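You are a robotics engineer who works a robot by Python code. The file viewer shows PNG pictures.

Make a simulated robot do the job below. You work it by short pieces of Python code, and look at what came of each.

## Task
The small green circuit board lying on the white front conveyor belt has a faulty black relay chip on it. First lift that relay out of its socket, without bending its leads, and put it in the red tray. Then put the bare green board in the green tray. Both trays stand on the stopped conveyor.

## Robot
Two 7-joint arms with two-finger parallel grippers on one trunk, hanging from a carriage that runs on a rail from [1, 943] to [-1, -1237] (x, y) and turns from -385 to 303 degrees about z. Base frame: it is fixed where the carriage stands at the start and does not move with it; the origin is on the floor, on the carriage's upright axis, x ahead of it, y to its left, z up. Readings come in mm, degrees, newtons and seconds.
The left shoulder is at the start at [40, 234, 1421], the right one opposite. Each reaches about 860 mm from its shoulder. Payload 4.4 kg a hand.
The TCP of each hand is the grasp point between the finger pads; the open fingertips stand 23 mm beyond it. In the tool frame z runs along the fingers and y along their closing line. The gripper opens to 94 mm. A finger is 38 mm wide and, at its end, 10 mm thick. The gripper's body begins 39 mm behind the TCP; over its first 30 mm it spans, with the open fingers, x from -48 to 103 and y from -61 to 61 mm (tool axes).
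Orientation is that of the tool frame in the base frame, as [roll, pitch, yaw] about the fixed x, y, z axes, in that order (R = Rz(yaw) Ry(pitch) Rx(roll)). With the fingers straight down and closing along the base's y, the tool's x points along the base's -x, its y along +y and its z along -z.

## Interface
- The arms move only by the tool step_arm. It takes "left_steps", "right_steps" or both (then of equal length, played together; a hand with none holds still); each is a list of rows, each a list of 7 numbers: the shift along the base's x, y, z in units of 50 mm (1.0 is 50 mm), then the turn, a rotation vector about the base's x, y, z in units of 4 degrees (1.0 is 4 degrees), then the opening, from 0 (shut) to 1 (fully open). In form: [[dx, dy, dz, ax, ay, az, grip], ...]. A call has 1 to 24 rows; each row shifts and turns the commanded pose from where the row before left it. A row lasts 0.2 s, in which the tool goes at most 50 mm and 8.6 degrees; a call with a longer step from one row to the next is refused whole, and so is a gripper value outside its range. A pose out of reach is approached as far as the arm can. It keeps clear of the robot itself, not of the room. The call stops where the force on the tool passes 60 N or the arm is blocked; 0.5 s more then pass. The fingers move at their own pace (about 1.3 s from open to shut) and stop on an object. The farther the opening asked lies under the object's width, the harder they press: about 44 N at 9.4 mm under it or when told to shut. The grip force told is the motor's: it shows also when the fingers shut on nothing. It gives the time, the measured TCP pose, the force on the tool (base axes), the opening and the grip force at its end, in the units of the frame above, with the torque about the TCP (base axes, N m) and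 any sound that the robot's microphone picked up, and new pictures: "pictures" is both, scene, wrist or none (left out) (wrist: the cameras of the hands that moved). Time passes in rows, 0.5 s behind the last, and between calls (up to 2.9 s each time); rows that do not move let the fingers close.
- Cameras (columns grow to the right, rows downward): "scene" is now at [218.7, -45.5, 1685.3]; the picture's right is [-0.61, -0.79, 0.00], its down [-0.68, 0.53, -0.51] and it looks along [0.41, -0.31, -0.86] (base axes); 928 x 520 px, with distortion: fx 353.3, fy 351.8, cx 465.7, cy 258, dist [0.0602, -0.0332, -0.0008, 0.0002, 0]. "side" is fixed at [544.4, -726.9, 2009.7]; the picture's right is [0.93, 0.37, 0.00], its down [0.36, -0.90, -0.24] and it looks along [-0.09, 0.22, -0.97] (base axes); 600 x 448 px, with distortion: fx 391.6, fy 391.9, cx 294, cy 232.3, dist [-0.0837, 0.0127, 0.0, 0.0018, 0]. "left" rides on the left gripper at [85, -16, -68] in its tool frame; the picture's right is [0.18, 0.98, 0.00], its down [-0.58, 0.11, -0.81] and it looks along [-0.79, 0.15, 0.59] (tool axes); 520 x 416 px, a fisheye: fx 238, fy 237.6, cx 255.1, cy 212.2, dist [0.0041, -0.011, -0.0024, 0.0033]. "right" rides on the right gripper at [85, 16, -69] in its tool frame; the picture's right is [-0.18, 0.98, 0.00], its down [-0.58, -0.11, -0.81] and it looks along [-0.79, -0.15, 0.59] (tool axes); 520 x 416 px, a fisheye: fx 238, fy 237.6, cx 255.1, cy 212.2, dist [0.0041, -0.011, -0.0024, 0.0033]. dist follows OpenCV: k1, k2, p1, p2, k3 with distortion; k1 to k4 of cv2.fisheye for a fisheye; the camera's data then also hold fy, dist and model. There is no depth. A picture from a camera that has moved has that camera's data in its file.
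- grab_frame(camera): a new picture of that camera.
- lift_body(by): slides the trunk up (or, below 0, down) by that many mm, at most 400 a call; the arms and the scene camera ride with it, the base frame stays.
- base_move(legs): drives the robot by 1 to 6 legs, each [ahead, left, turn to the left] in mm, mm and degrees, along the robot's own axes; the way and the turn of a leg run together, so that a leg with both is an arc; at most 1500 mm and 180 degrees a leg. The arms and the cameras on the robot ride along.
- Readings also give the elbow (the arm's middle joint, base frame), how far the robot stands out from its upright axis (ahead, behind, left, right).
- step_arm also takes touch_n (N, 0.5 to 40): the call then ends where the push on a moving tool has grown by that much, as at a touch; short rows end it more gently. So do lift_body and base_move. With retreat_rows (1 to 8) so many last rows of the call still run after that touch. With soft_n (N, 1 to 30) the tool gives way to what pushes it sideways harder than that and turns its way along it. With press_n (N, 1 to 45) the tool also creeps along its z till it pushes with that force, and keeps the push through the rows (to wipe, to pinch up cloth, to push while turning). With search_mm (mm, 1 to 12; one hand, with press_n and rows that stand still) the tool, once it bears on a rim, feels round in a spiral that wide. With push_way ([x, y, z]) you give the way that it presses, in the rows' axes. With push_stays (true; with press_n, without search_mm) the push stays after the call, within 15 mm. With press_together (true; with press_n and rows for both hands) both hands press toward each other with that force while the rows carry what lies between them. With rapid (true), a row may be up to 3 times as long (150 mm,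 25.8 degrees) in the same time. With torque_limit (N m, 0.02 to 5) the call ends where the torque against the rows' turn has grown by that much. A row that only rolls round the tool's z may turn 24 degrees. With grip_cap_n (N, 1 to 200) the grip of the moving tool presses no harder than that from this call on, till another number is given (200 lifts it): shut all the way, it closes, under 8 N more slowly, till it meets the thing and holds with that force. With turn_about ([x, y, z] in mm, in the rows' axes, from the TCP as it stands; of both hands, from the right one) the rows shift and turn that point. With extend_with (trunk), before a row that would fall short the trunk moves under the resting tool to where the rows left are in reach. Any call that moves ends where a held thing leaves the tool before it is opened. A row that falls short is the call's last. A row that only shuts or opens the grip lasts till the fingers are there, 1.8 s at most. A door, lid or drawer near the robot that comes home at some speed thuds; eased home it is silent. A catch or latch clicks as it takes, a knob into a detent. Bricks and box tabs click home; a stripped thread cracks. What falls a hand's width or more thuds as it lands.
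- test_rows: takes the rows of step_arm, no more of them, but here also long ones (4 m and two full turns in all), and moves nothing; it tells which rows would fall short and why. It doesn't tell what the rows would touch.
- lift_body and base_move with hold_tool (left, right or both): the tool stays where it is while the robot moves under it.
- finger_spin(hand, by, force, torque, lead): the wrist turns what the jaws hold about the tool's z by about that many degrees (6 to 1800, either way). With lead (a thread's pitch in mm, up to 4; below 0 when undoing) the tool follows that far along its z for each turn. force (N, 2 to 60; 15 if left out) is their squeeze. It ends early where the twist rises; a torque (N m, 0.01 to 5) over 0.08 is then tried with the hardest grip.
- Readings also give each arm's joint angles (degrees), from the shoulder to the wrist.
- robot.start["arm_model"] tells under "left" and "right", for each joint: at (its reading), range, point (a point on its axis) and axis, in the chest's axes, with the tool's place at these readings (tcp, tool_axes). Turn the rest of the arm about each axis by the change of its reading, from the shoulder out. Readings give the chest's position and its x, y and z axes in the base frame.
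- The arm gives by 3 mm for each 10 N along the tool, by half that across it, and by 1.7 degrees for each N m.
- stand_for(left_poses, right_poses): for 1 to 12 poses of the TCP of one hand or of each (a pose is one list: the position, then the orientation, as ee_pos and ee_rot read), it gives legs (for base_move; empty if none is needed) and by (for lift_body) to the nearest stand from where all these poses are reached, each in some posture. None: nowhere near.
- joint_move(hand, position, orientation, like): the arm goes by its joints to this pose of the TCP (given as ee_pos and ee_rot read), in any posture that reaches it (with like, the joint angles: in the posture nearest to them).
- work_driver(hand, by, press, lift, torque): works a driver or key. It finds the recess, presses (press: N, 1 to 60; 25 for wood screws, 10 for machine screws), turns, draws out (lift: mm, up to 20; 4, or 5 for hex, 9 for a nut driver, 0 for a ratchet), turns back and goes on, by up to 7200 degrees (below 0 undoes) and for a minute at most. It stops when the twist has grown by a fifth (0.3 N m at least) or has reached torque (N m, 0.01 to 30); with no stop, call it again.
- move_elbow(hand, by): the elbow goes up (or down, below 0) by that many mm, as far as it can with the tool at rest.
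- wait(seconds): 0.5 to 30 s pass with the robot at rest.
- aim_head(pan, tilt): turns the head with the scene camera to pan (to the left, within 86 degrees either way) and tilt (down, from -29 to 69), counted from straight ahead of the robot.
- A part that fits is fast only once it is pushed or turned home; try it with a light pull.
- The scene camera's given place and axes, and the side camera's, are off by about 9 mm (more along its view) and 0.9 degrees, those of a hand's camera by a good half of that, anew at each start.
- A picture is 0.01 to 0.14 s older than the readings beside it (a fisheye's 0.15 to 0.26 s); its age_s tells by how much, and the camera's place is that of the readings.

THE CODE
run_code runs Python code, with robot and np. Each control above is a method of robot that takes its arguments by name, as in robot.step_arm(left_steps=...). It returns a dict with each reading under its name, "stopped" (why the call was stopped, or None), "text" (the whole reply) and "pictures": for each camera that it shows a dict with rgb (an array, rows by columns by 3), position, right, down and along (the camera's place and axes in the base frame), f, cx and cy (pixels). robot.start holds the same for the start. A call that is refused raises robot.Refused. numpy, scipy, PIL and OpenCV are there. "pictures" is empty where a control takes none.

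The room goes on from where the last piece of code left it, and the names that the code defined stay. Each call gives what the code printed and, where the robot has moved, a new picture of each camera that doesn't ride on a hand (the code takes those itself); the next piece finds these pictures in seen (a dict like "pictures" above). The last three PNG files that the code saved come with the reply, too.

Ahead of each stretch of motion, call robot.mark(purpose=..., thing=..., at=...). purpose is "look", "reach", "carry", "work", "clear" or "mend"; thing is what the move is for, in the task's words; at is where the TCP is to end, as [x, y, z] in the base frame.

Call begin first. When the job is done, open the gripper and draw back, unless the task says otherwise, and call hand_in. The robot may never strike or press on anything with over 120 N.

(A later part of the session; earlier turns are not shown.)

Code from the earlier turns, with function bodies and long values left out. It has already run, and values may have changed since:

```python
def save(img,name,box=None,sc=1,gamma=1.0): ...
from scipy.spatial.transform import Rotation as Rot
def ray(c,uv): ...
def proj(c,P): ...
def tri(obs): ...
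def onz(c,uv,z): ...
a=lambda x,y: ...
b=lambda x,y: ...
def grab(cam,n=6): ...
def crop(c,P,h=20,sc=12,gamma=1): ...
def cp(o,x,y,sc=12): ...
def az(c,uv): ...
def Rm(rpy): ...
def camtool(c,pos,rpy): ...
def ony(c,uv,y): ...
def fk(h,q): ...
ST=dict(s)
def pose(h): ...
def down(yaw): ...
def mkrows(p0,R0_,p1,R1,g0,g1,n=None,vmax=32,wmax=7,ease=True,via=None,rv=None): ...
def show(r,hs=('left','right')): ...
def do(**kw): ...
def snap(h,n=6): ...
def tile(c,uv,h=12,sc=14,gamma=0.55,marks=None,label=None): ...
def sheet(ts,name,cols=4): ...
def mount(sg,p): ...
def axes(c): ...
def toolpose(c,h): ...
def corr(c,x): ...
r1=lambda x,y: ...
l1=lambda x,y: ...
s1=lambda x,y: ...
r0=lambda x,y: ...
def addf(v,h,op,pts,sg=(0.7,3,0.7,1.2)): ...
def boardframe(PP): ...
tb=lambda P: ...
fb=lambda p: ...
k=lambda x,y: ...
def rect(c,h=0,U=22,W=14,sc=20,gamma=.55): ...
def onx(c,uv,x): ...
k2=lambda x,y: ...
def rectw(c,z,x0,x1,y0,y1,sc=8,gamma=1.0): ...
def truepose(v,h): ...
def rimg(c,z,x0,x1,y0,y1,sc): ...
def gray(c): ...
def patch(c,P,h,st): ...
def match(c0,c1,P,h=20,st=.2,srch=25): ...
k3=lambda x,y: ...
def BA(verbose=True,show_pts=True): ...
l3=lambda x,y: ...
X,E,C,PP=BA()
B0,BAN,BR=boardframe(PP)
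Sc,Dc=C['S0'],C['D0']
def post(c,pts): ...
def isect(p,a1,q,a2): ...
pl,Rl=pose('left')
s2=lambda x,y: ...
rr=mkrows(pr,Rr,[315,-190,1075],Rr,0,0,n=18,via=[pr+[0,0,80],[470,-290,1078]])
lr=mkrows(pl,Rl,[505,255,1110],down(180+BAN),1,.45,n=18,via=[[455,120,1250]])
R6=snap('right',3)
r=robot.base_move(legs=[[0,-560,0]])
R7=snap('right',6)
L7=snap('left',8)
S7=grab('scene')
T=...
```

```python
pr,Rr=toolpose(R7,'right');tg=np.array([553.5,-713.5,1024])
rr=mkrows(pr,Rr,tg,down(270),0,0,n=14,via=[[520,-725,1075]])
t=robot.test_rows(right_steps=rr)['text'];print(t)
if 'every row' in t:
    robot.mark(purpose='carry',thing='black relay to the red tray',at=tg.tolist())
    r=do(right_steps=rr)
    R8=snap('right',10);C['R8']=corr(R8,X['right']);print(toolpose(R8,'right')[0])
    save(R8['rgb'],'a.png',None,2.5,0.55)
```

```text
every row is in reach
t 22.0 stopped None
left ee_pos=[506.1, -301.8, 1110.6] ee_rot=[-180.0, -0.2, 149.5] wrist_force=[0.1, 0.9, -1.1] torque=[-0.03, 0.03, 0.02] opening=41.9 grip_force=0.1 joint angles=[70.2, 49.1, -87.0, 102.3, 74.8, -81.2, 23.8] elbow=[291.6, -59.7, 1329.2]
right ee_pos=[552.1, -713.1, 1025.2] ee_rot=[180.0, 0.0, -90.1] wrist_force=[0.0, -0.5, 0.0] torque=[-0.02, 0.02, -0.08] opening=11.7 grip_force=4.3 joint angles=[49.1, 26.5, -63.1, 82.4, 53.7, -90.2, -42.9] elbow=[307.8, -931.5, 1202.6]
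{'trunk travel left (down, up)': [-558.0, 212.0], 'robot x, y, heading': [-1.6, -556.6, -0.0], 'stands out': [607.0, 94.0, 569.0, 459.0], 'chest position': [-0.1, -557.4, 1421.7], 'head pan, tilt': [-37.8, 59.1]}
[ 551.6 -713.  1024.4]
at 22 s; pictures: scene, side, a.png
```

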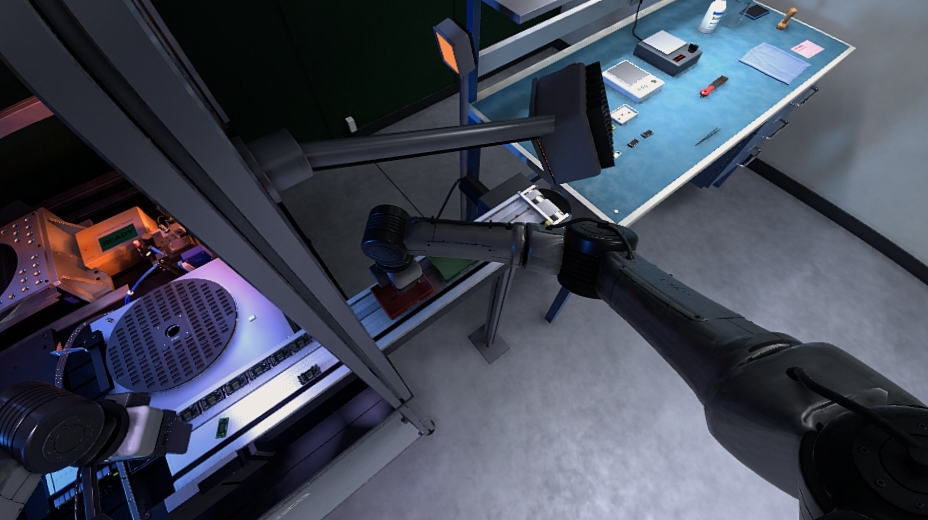

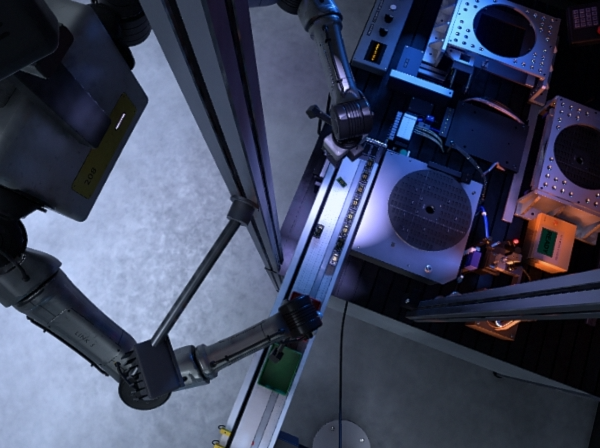

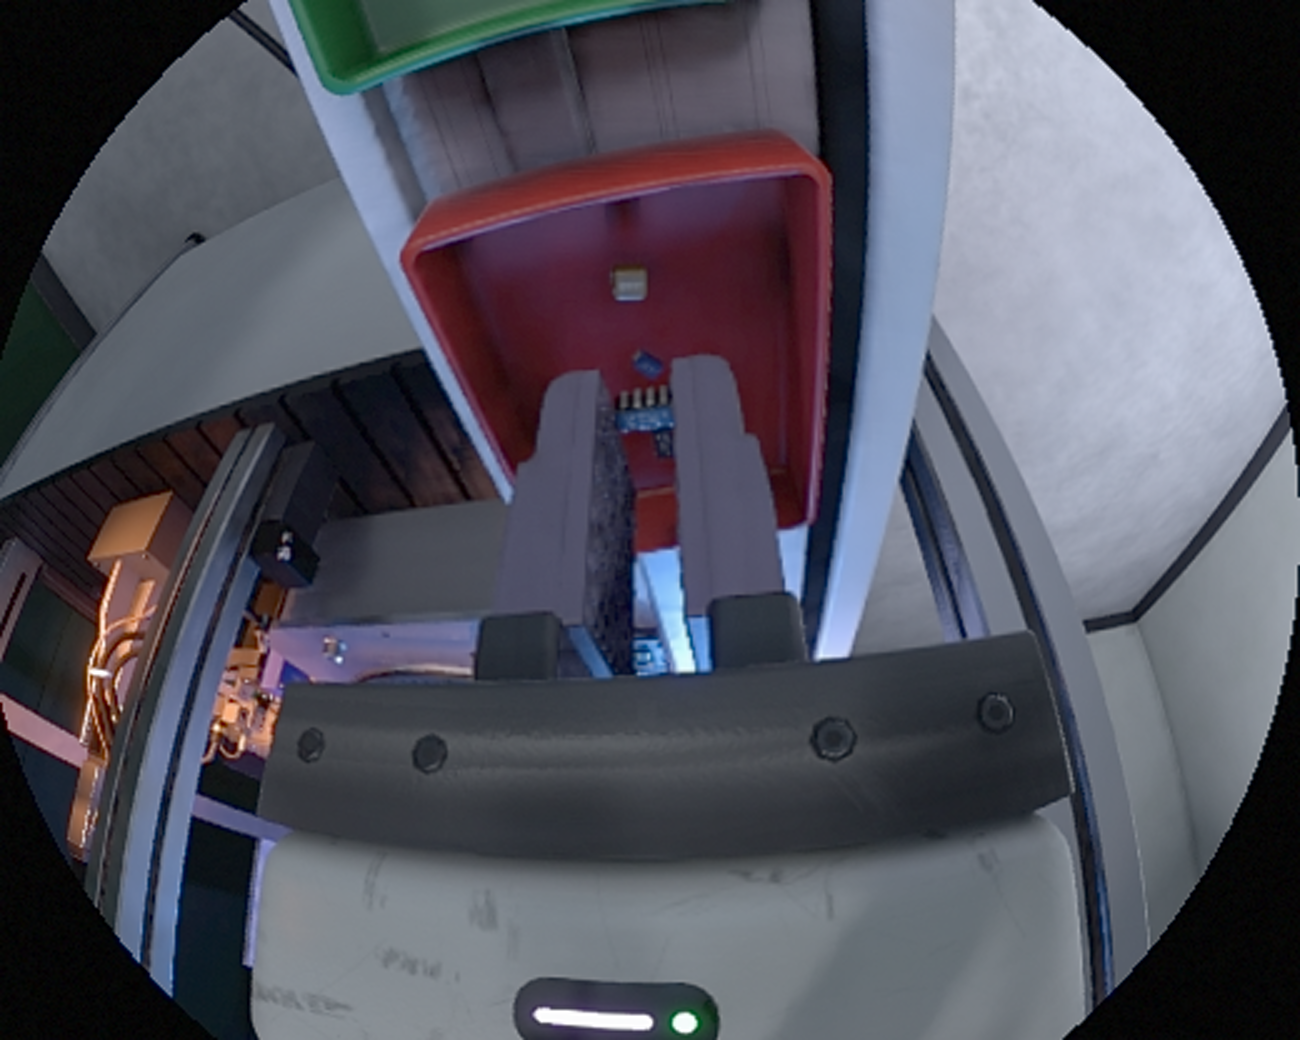

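```python
k7=lambda x,y:cp((90,185),x,y,10)
save(R8['rgb'],'a.png',(222,95,302,205),10,0.5)
for n,p7,p8 in[('tan top',(450,378),(630,289)),('blue top',(597,435),(648,366)),('rim red4',(335,252),(824,172)),('rim red3',(152,490),(406,256))]:
    print(n,tri([(C['R7'],k7(*p7)),(C['R8'],r1(*p8))]))
for z in (962,964,966,968,970):
    print(z,'floor far edge R7',onz(C['R7'],[k7(400,470),k7(700,610)],z)[:,0],'R8',onz(C['R8'],[r1(485,330),r1(510,400)],z)[:,0],'| +y edge R7',onz(C['R7'],[k7(790,622),k7(890,555)],z)[:,1],'R8',onz(C['R8'],r1(655,492),z)[1])
p8,R8r=toolpose(R8,'right');Rt8=camtool(C['R8'],p8,Rot.from_matrix(R8r).as_euler('xyz',degrees=True))
for z in (20,21,22): print('relay top',z,onz(Rt8,[r1(646,410),r1(648,429)],z).ravel())
for x in (9,10,11): print('lead tip',onx(Rt8,r1(644,388),x))
```

```text
tan top (array([ 553.1, -730.3,  972.6]), [np.float64(0.35198371820708274), np.float64(0.351983718206993)])
blue top (array([ 553.3, -706.2,  969.9]), [np.float64(0.2843980637013925), np.float64(0.2843980637014826)])
rim red4 (array([ 514.2, -759.7,  987. ]), [np.float64(0.6616054226264787), np.float64(0.6616054226263377)])
rim red3 (array([ 588. , -759.1,  992.6]), [np.float64(0.26418491094871654), np.float64(0.2641849109487561)])
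962 floor far edge R7 [606.6 605.7] R8 [592.7 594.1] | +y edge R7 [-647.8 -650.1] R8 -648.7792458341021
964 floor far edge R7 [602.7 601.7] R8 [591.8 593.2] | +y edge R7 [-649.7 -652. ] R8 -651.1615655682365
966 floor far edge R7 [598.8 597.8] R8 [590.9 592.3] | +y edge R7 [-651.6 -653.8] R8 -653.5438853023707
968 floor far edge R7 [594.8 593.9] R8 [590.1 591.4] | +y edge R7 [-653.5 -655.7] R8 -655.9262050365049
970 floor far edge R7 [590.9 590. ] R8 [589.2 590.5] | +y edge R7 [-655.4 -657.6] R8 -658.3085247706392
relay top 20 [10.2  0.5 20.   5.3  0.1 20. ]
relay top 21 [ 9.3  0.4 21.   4.3 -0.  21. ]
relay top 22 [ 8.4  0.3 22.   3.4 -0.2 22. ]
lead tip [ 9.  -0.  27.9]
lead tip [10.   0.2 26.7]
lead tip [11.   0.3 25.5]
at 22 s; pictures: a.png
```

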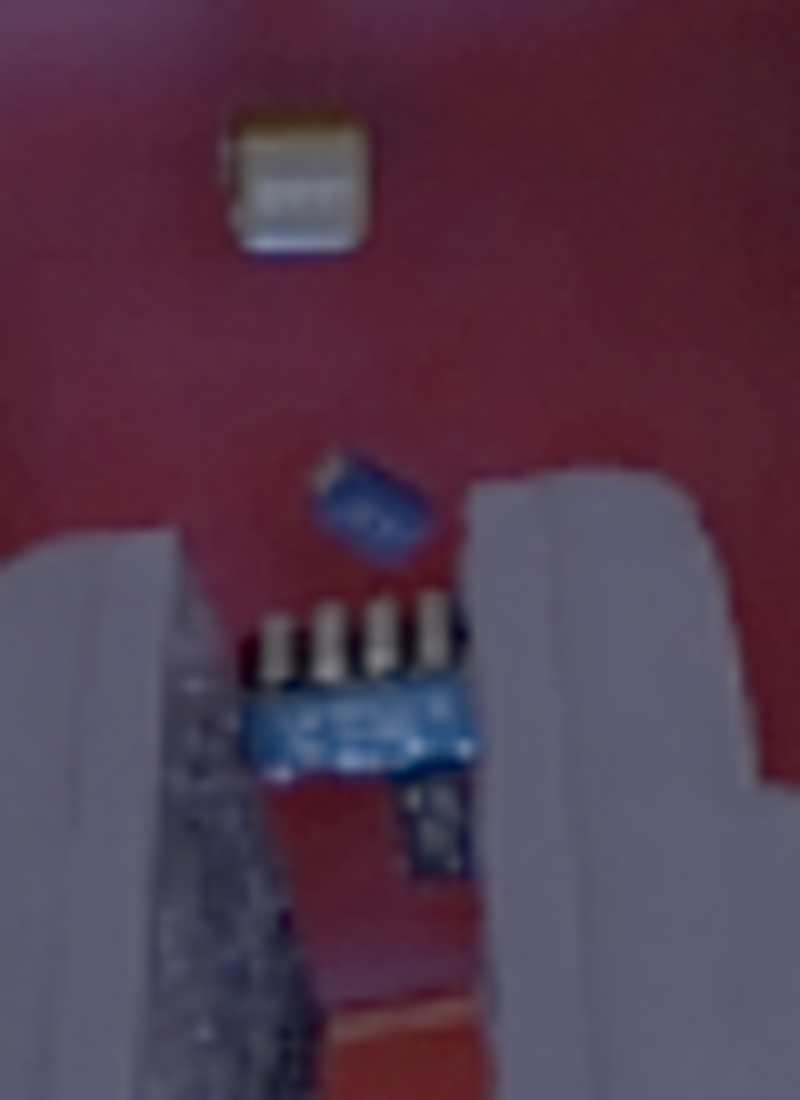

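```python
pr=(p8+pose('right')[0])/2;tg=np.array([553.2,-711.0,1000.0])
robot.mark(purpose='carry',thing='black relay into the red tray',at=[553.2,-711,995])
rr=mkrows(pr,R8r,tg,down(270),0,0,n=8)+[[0,0,-0.45/50,0,0,0,0]]*16
r=do(right_steps=rr,touch_n=1.3)
R9=snap('right',8);C['R9']=corr(R9,X['right']);print(toolpose(R9,'right')[0])
save(R9['rgb'],'a.png',(210,100,310,200),11,0.45);save(R9['rgb'],'b.png',None,2.5,0.55)
```

```text
t 26.2 stopped stopped in row 19 (right hand): the force on the tool changed by as much as was asked; the commanded pose now lies on the row's line, as far along as the tool got
left ee_pos=[506.1, -301.9, 1110.5] ee_rot=[-179.9, -0.2, 149.5] wrist_force=[-0.3, 0.0, 0.0] torque=[-0.01, -0.03, -0.03] opening=41.9 grip_force=0.1 joint angles=[70.2, 49.1, -87.0, 102.3, 74.8, -81.2, 23.7] elbow=[291.6, -59.7, 1329.2]
right ee_pos=[553.2, -712.1, 995.3] ee_rot=[-179.9, 0.1, -89.8] wrist_force=[0.1, 0.0, 0.6] torque=[-0.03, -0.03, 0.02] opening=11.7 grip_force=3.8 joint angles=[47.7, 25.1, -64.0, 78.3, 52.2, -86.7, -44.9] elbow=[309.5, -924.9, 1197.6]
{'trunk travel left (down, up)': [-558.0, 212.0], 'robot x, y, heading': [-1.6, -556.6, -0.0], 'stands out': [609.0, 94.0, 569.0, 451.0], 'chest position': [-0.1, -557.4, 1421.7], 'head pan, tilt': [-37.8, 59.1], 'stopped in row 19 (right hand)': "the force on the tool changed by as much as was asked; the commanded pose now lies on the row's line, as far along as the tool got"}
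[ 554.  -711.6  996.1]
at 26 s; pictures: scene, side, a.png, b.png
```

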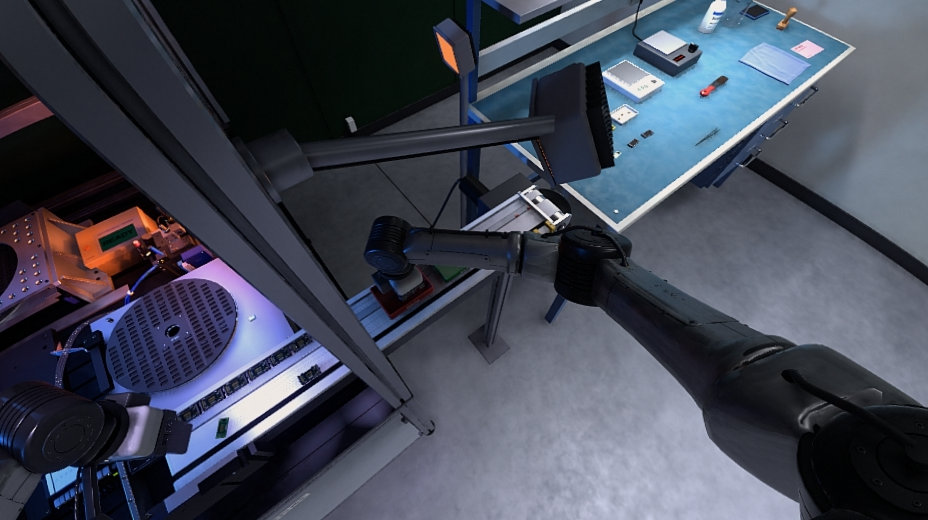

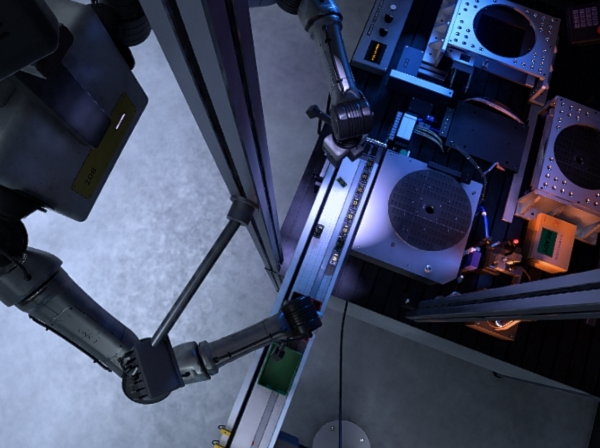

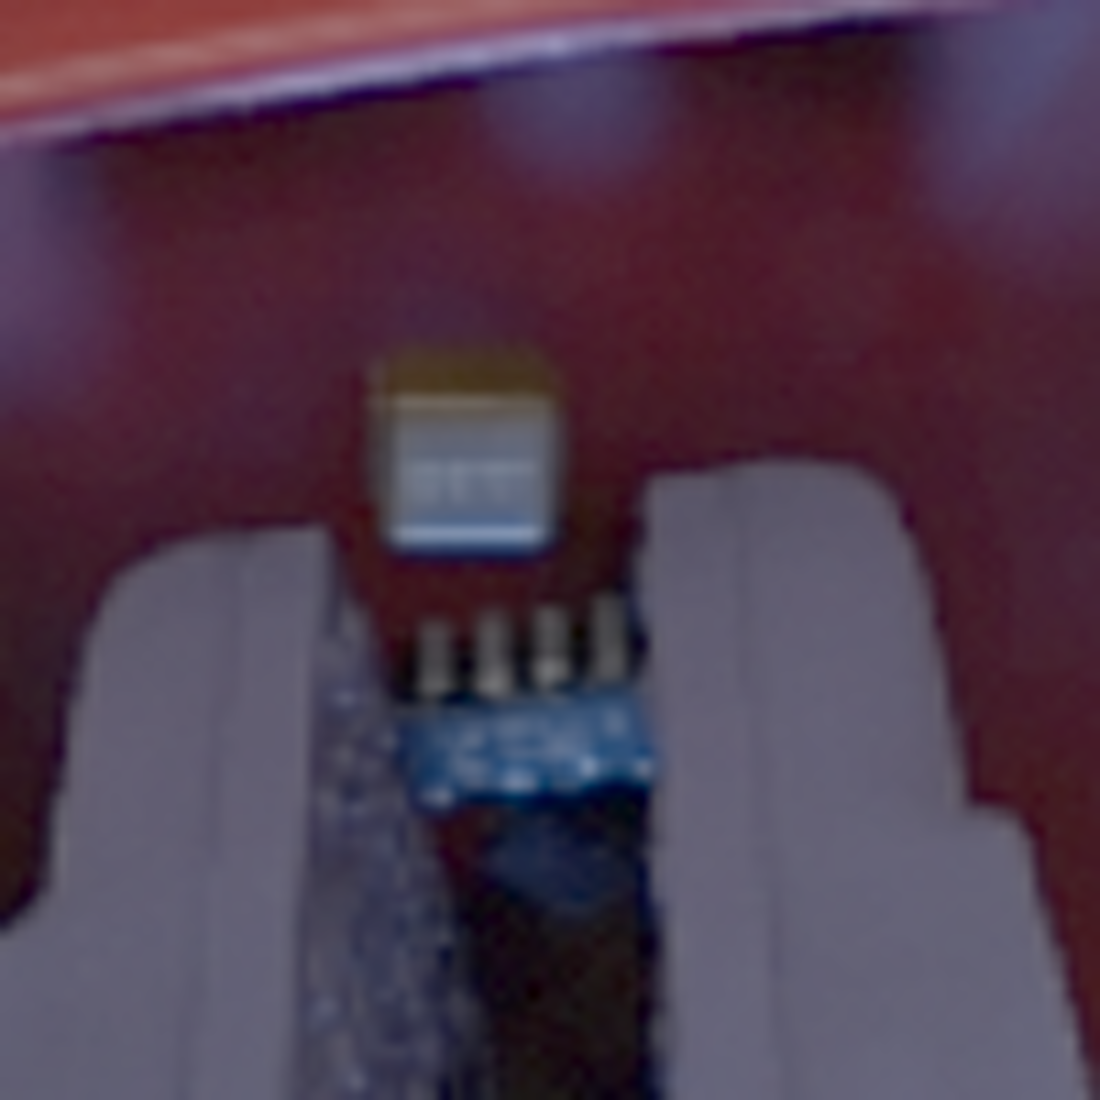

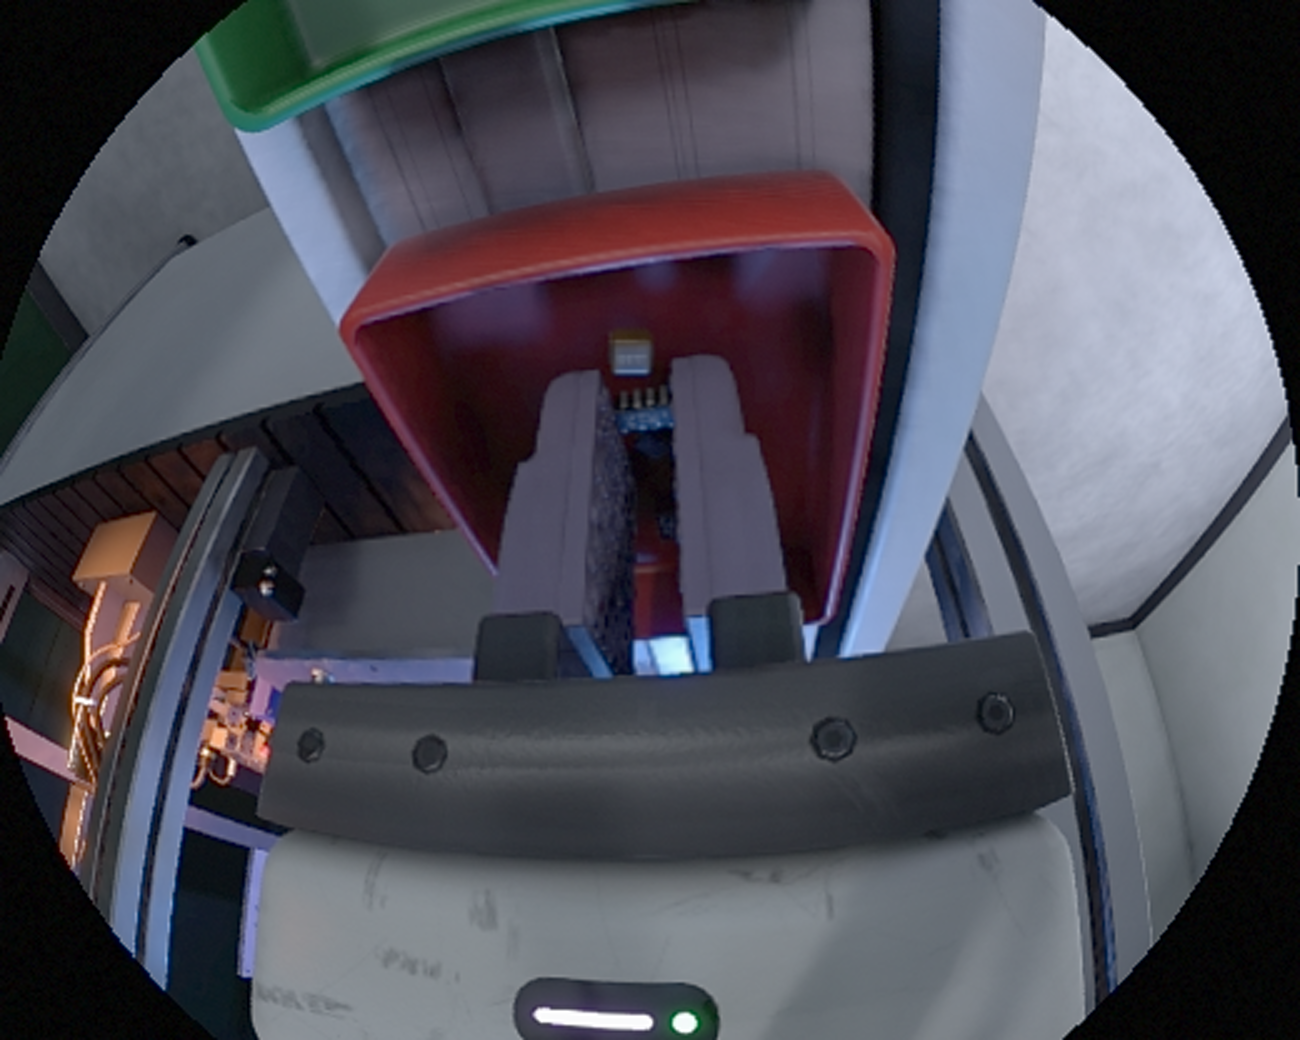

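```python
pr,Rr=pose('right');tg=pr+[0,0,42];g=22/94
robot.mark(purpose='clear',thing='black relay in the red tray',at=tg.tolist())
r=do(right_steps=[[0,0,0,0,0,0,g]]*2+mkrows(pr,Rr,tg,Rr,g,g,n=6))
R10=snap('right',6);C['R10']=corr(R10,X['right'])
save(R10['rgb'],'a.png',(200,80,320,200),9,0.5)
L10=snap('left',8);C['L10']=corr(L10,X['left'])
k7l=lambda x,y:cp((232,80),x,y,20)
cL7=[k7l(*p) for p in[(733,205),(398,152),(298,712),(603,758)]]
for v in('L7','L10'):
    Q=onz(C[v],cL7,962);d=Q[2]+Q[3]-Q[0]-Q[1];print(v,Q.mean(0),np.linalg.norm(Q-np.roll(Q,1,0),axis=1),np.degrees(np.arctan2(d[1],d[0])))
sheet([rect(C['L7']),rect(C['L10'])],'b.png',2)
sheet([tile(L10,r1(*q)) for q in[(797,360),(744,483),(572,327)]],'c.png',3)
```

```text
t 28.7 stopped None
left ee_pos=[506.1, -301.9, 1110.6] ee_rot=[-179.9, -0.2, 149.5] wrist_force=[1.1, 0.6, 0.0] torque=[0.0, -0.01, 0.01] opening=41.9 grip_force=0.0 joint angles=[70.2, 49.1, -87.0, 102.3, 74.8, -81.2, 23.7] elbow=[291.6, -59.7, 1329.2]
right ee_pos=[552.6, -711.6, 1037.0] ee_rot=[-179.9, 0.1, -89.8] wrist_force=[0.2, 1.3, 0.4] torque=[0.04, 0.01, 0.03] opening=22.0 grip_force=0.0 joint angles=[49.8, 26.6, -62.5, 83.5, 54.1, -91.7, -42.8] elbow=[311.2, -933.6, 1206.3]
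{'trunk travel left (down, up)': [-558.0, 212.0], 'robot x, y, heading': [-1.6, -556.6, -0.0], 'stands out': [608.0, 94.0, 569.0, 460.0], 'chest position': [-0.1, -557.4, 1421.7], 'head pan, tilt': [-37.8, 59.1]}
L7 [ 530.6 -315.8  962. ] [33.  16.4 32.9 16.1] -29.939136067390148
L10 [ 530.5 -317.2  962. ] [33.  16.3 32.9 16.1] -29.958058875990584
at 29 s; pictures: scene, side, a.png, b.png, c.png
```

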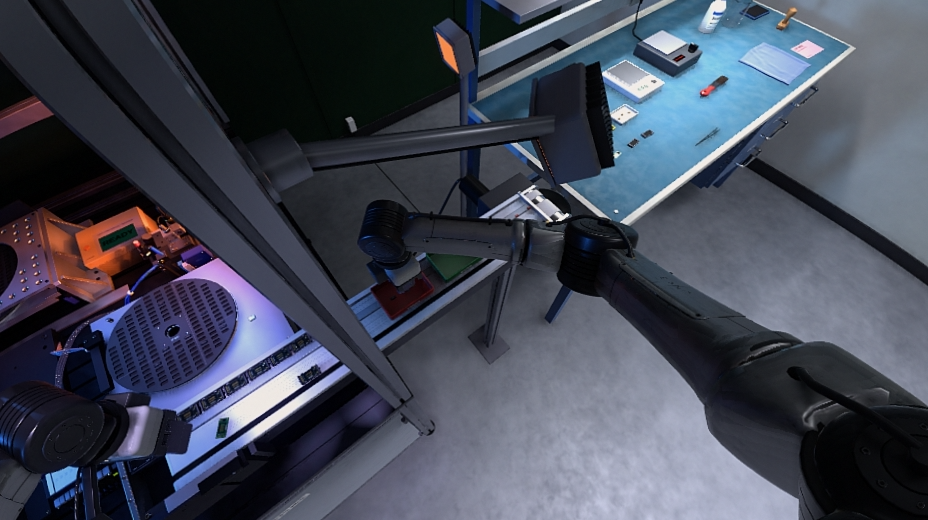

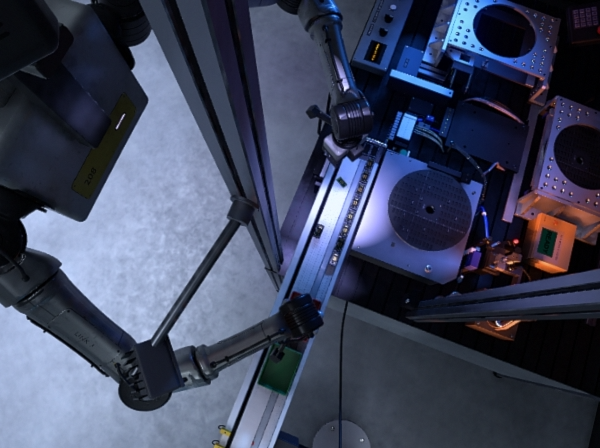

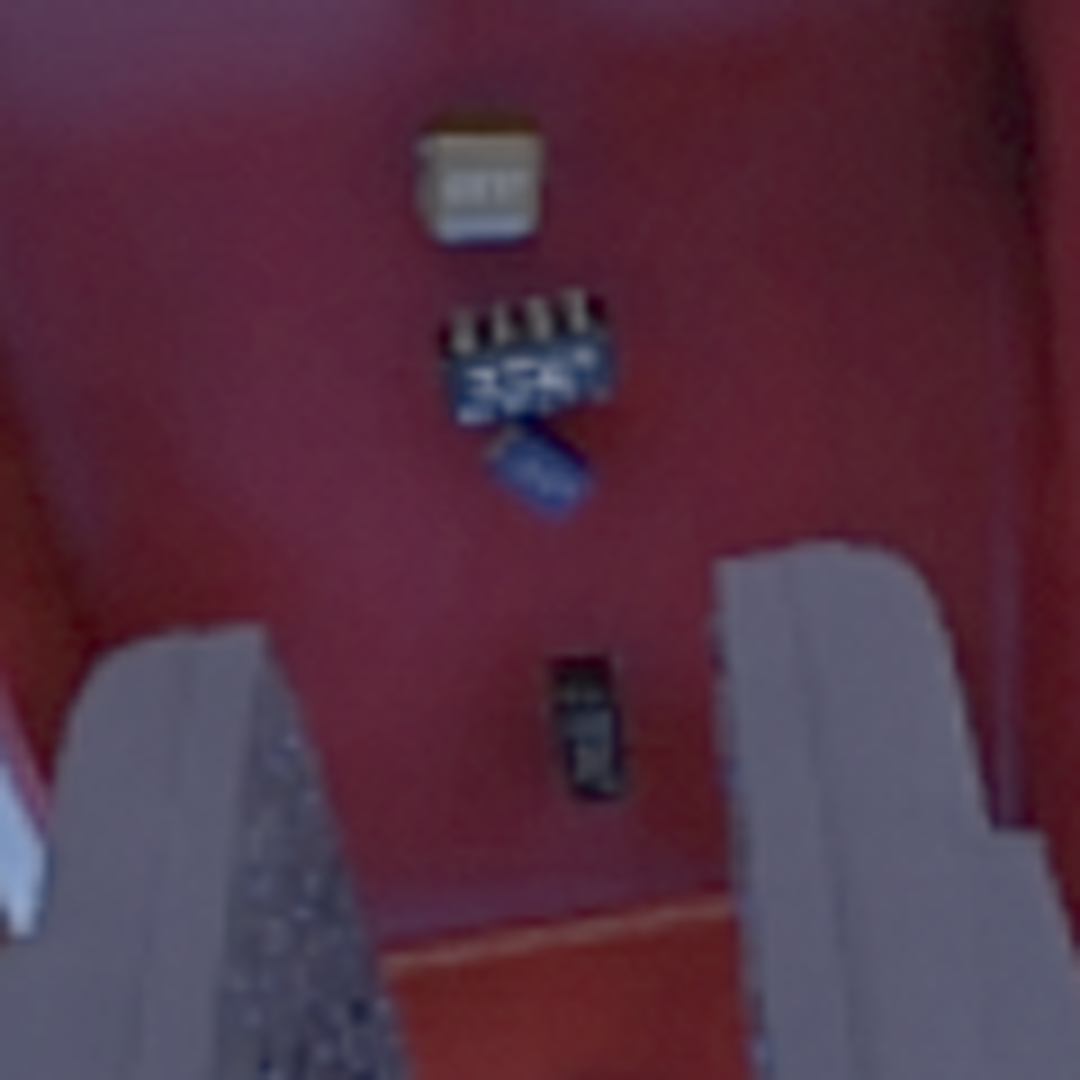

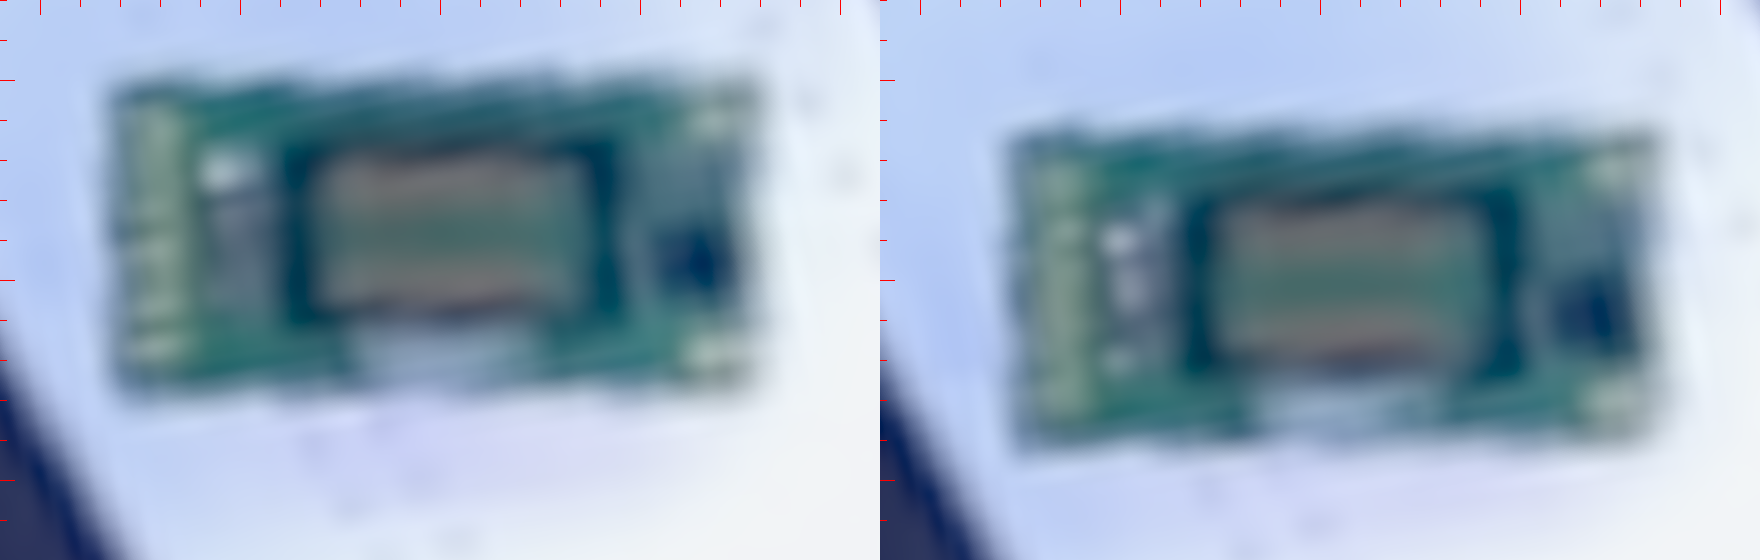

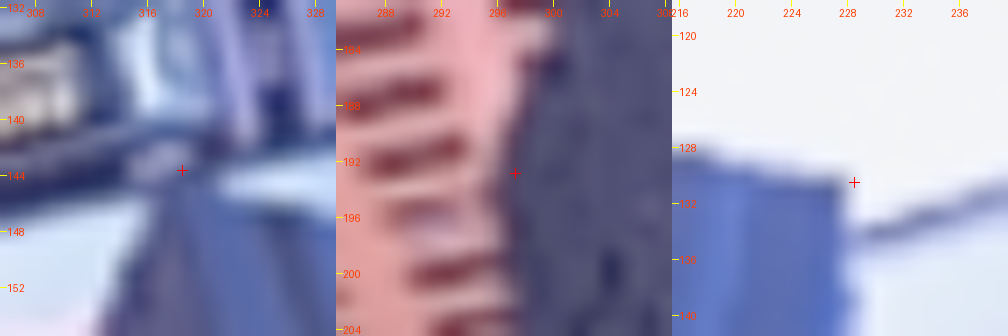

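```python
print('tray bottom',tri([(C['R7'],k7(388,122)),(C['R8'],r1(780,133)),(C['R9'],r1(832,173))]))
pr,Rr=pose('right');pl,Rl=toolpose(L10,'left')
tg=np.array([530.5,-317.3,997])-3.5*BR[:,0]
lr=mkrows(pl,Rl,tg,down(149.9),.45,24/94,n=14,via=[[tg[0],tg[1],1060]])
rr=mkrows(pr,Rr,[305,-775,1075],Rr,22/94,22/94,n=14,via=[[520,-720,1075]])
t=robot.test_rows(left_steps=lr,right_steps=rr)['text'];print(t)
if 'every row' in t:
    robot.mark(purpose='reach',thing='bare green board',at=tg.tolist())
    r=do(left_steps=lr,right_steps=rr)
    L11=snap('left',8);C['L11']=corr(L11,X['left']);print(toolpose(L11,'left')[0])
    save(L11['rgb'],'a.png',None,2.5,0.7);save(L11['rgb'],'b.png',(220,90,330,190),11,0.6)
```

```text
tray bottom (array([ 517.2, -759.7,  964.4]), [np.float64(0.4411386612727293), np.float64(0.2884772524762912), np.float64(0.28038521365171587)])
every row is in reach
t 31.9 stopped None
left ee_pos=[526.0, -315.3, 996.4] ee_rot=[179.8, -0.3, 149.6] wrist_force=[-0.1, 0.1, 0.6] torque=[-0.03, -0.01, 0.0] opening=24.8 grip_force=0.0 joint angles=[62.1, 40.7, -90.5, 86.7, 69.0, -70.8, 19.5] elbow=[308.0, -104.2, 1276.0]
right ee_pos=[305.9, -774.0, 1074.9] ee_rot=[-179.8, 0.1, -89.8] wrist_force=[-0.7, 0.1, -0.1] torque=[-0.06, -0.01, 0.01] opening=22.0 grip_force=0.2 joint angles=[31.0, 53.2, -61.5, 136.0, 51.7, -96.9, -18.8] elbow=[178.1, -1074.4, 1215.9]
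{'trunk travel left (down, up)': [-558.0, 212.0], 'robot x, y, heading': [-1.6, -556.6, -0.0], 'stands out': [581.0, 94.0, 526.0, 595.0], 'chest position': [-0.1, -557.4, 1421.5], 'head pan, tilt': [-37.8, 59.1]}
[ 526.7 -314.2  997.4]
at 32 s; pictures: scene, side, a.png, b.png
```

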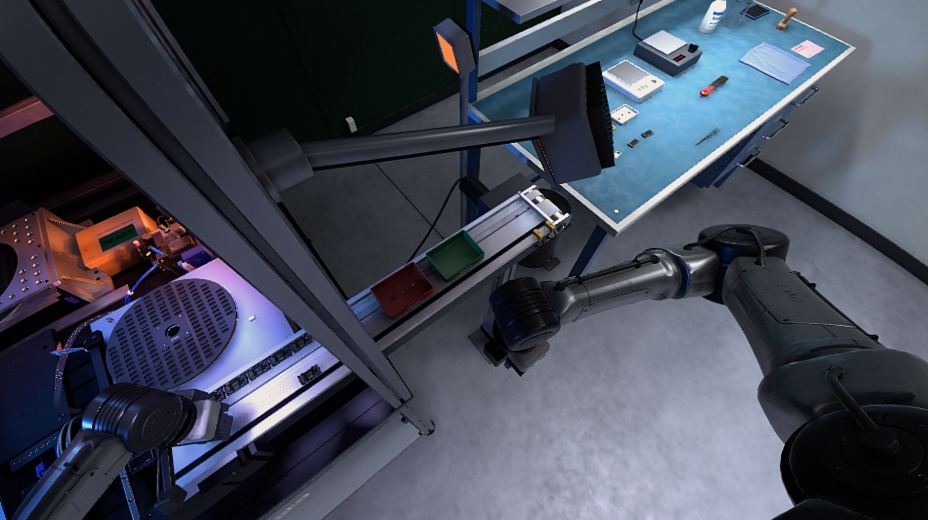

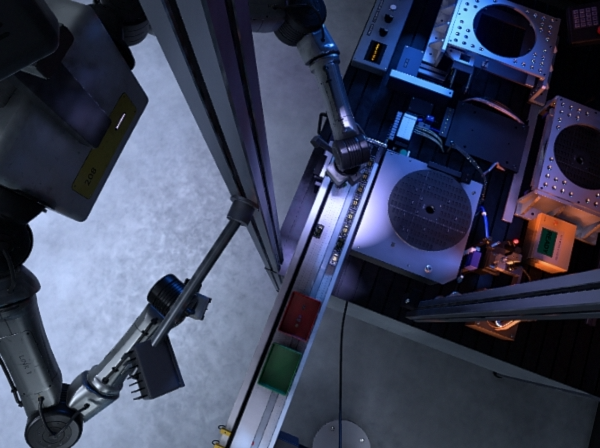

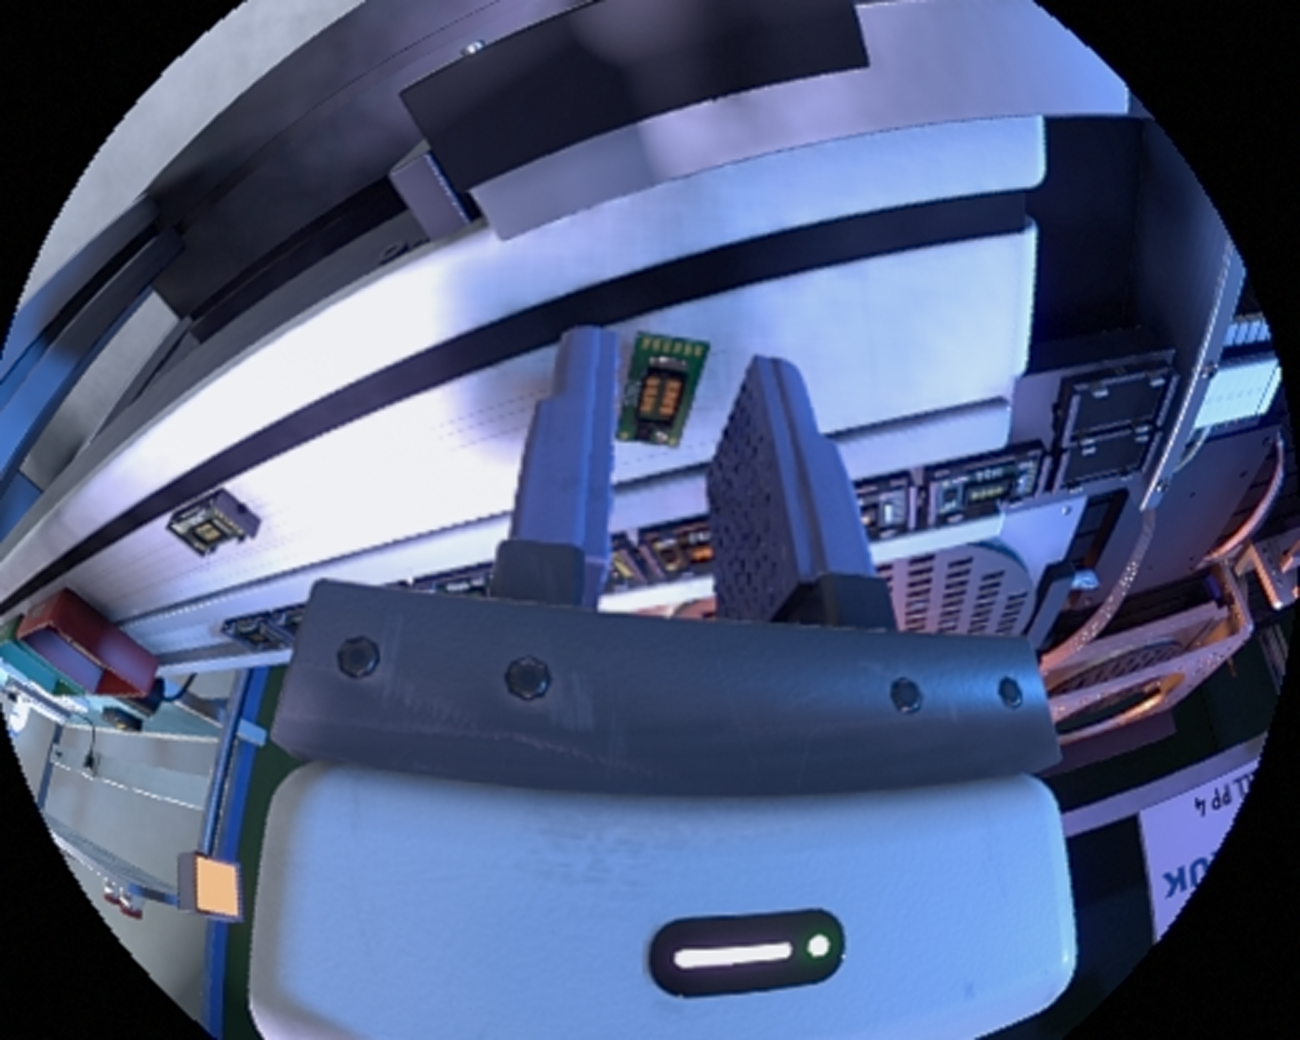

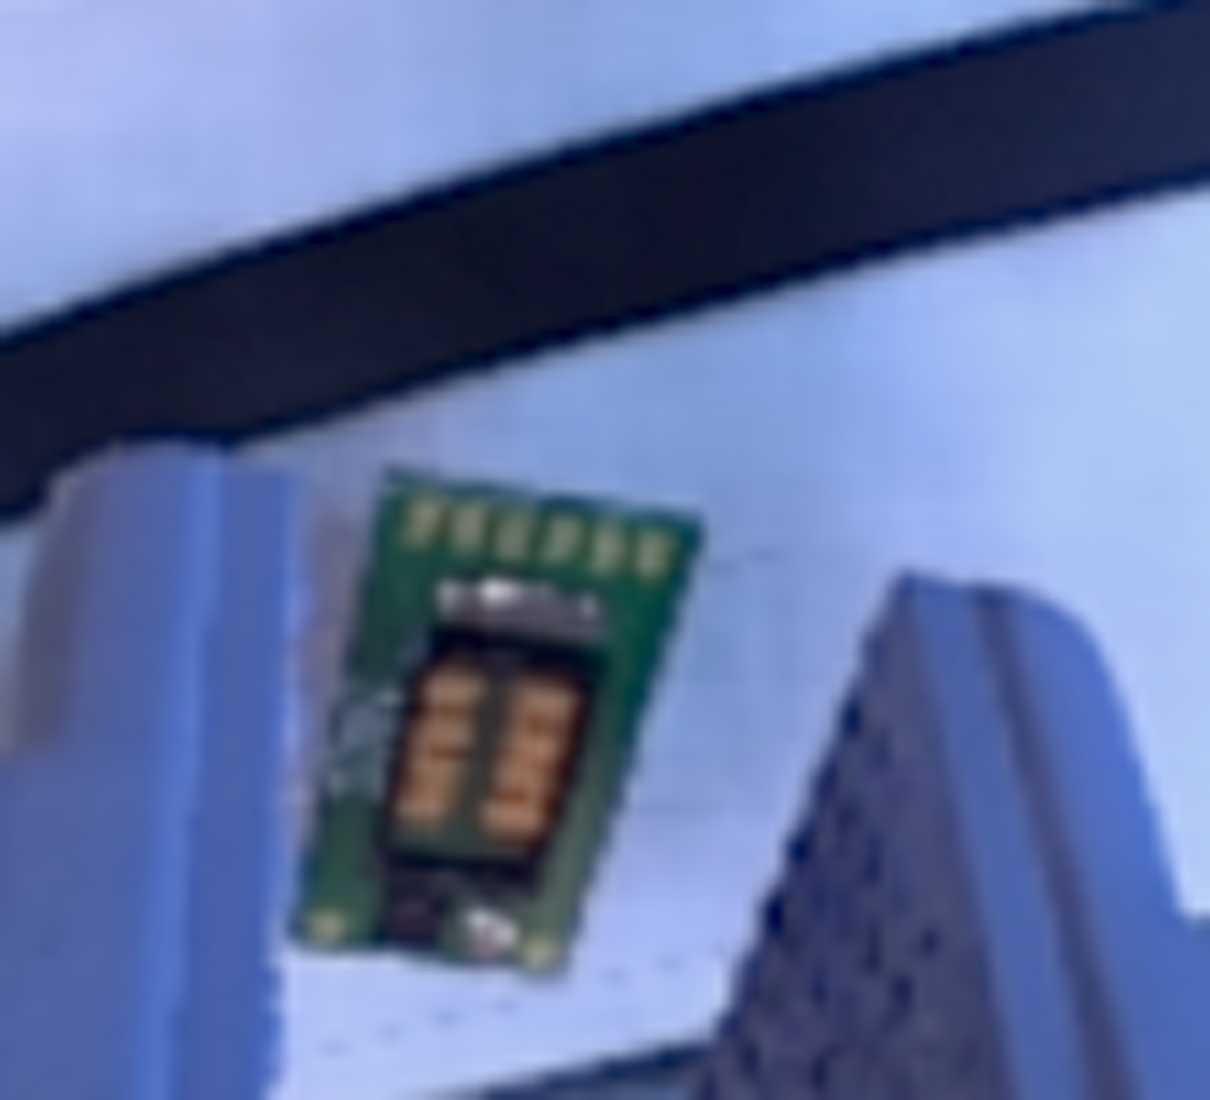

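```python
k11=lambda x,y:cp((220,90),x,y,11)
cL11=[k11(*p) for p in[(711,515),(384,466),(284,948),(568,978)]]
p11,R11=toolpose(L11,'left');print(Rot.from_matrix(R11).as_euler('xyz',degrees=True))
for z in(961,962,963,964):
    Q=onz(C['L11'],cL11,z);d=Q[2]+Q[3]-Q[0]-Q[1];print(z,Q.mean(0),np.linalg.norm(Q-np.roll(Q,1,0),axis=1),np.degrees(np.arctan2(d[1],d[0])),(Q.mean(0)-p11)@R11)
Lt=camtool(C['L11'],p11,Rot.from_matrix(R11).as_euler('xyz',degrees=True))
print('finger corners',onz(Lt,[k11(302,472),k11(900,570),r1(706,484)],23))
print([tri([(C['L10'],a_),(C['L11'],b_)])[0] for a_,b_ in zip(cL7,cL11)])
sheet([rectw(C[v],960,485,600,-345,-205,5) for v in('L10','L11')],'a.png',2)
```

```text
[179.7  -0.1 149.8]
961 [ 531.8 -316.6  961. ] [33.2 16.2 33.5 16.4] -29.744809694232966 [-5.7  0.2 36.4]
962 [ 530.9 -316.4  962. ] [32.9 16.  33.2 16.3] -29.744809694232874 [-4.8  0.  35.4]
963 [ 530.1 -316.1  963. ] [32.6 15.9 32.9 16.1] -29.744809694233 [-4.  -0.2 34.4]
964 [ 529.3 -315.9  964. ] [32.3 15.7 32.6 16. ] -29.74480969423303 [-3.2 -0.4 33.4]
finger corners [[ 19.  -12.8  23. ]
 [ 19.   13.5  23. ]
 [-19.9  14.2  23. ]]
[array([ 519.9, -301.4,  963. ]), array([ 512. , -315.4,  962.8]), array([ 540.4, -331.7,  963. ]), array([ 548.7, -317.8,  962.5])]
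at 32 s; pictures: a.png
```

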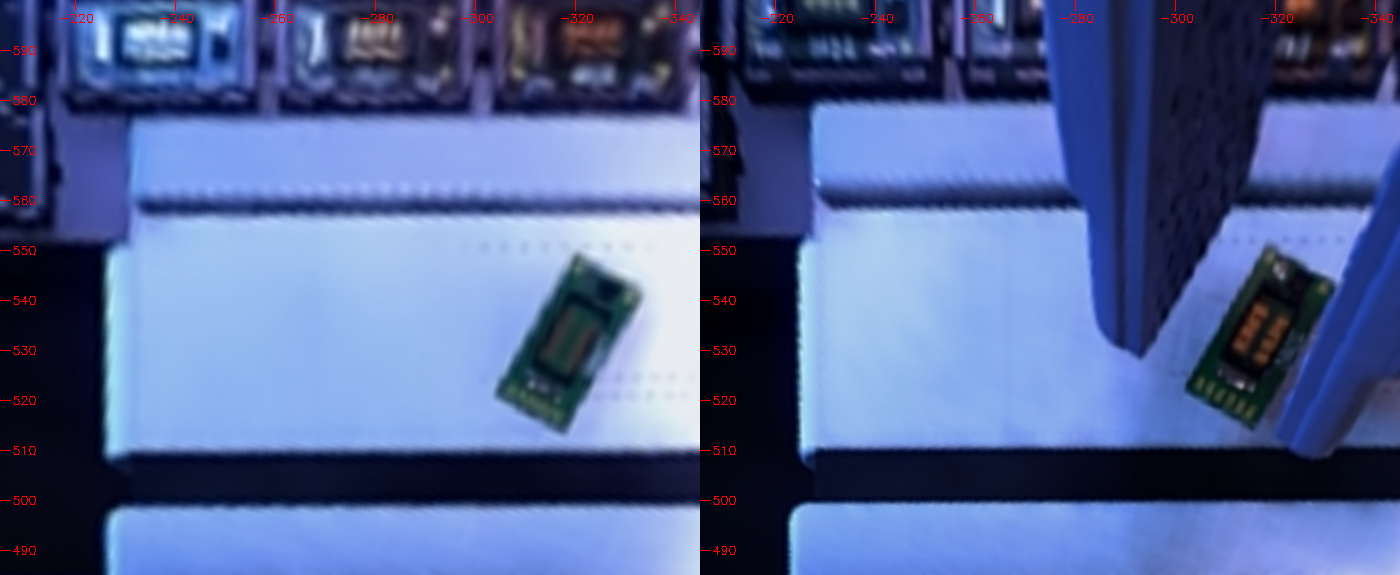

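```python
pl=p11.copy();pl[2]=(p11[2]+pose('left')[0][2])/2
tg=np.array([pl[0]-0.2,pl[1]-0.3,987.5]);g=24/94
robot.mark(purpose='reach',thing='bare green board',at=[float(tg[0]),float(tg[1]),984.4])
lr=mkrows(pl,Rm([179.8,-0.2,149.7]),tg,down(150.1),g,g,n=5)+[[0,0,-0.5/50,0,0,0,g]]*14
r=do(left_steps=lr,touch_n=2,grip_cap_n=7)
L12=snap('left',6);C['L12']=corr(L12,X['left']);print(toolpose(L12,'left')[0])
save(L12['rgb'],'b.png',(220,110,330,210),11,0.6)
```

```text
t 34.4 stopped stopped in row 10 (left hand): the force on the tool changed by as much as was asked; the commanded pose now lies on the row's line, as far along as the tool got
left ee_pos=[526.3, -315.1, 986.3] ee_rot=[-179.6, 0.2, 150.0] wrist_force=[-0.3, 0.4, 0.5] torque=[0.0, -0.03, -0.03] opening=24.8 grip_force=0.6 joint angles=[61.0, 40.2, -90.3, 85.3, 68.9, -69.4, 19.1] elbow=[306.7, -106.8, 1271.7]
right ee_pos=[306.0, -774.1, 1074.9] ee_rot=[-179.9, 0.1, -89.8] wrist_force=[-0.5, 0.4, 0.4] torque=[0.0, 0.02, 0.01] opening=22.0 grip_force=0.0 joint angles=[31.0, 53.2, -61.5, 136.0, 51.7, -96.9, -18.8] elbow=[178.1, -1074.4, 1215.9]
{'trunk travel left (down, up)': [-558.0, 212.0], 'robot x, y, heading': [-1.6, -556.6, -0.0], 'stands out': [582.0, 94.0, 523.0, 595.0], 'chest position': [-0.1, -557.4, 1421.5], 'head pan, tilt': [-37.8, 59.1], 'stopped in row 10 (left hand)': "the force on the tool changed by as much as was asked; the commanded pose now lies on the row's line, as far along as the tool got"}
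[ 527.3 -316.1  987.1]
at 34 s; pictures: scene, side, b.png
```

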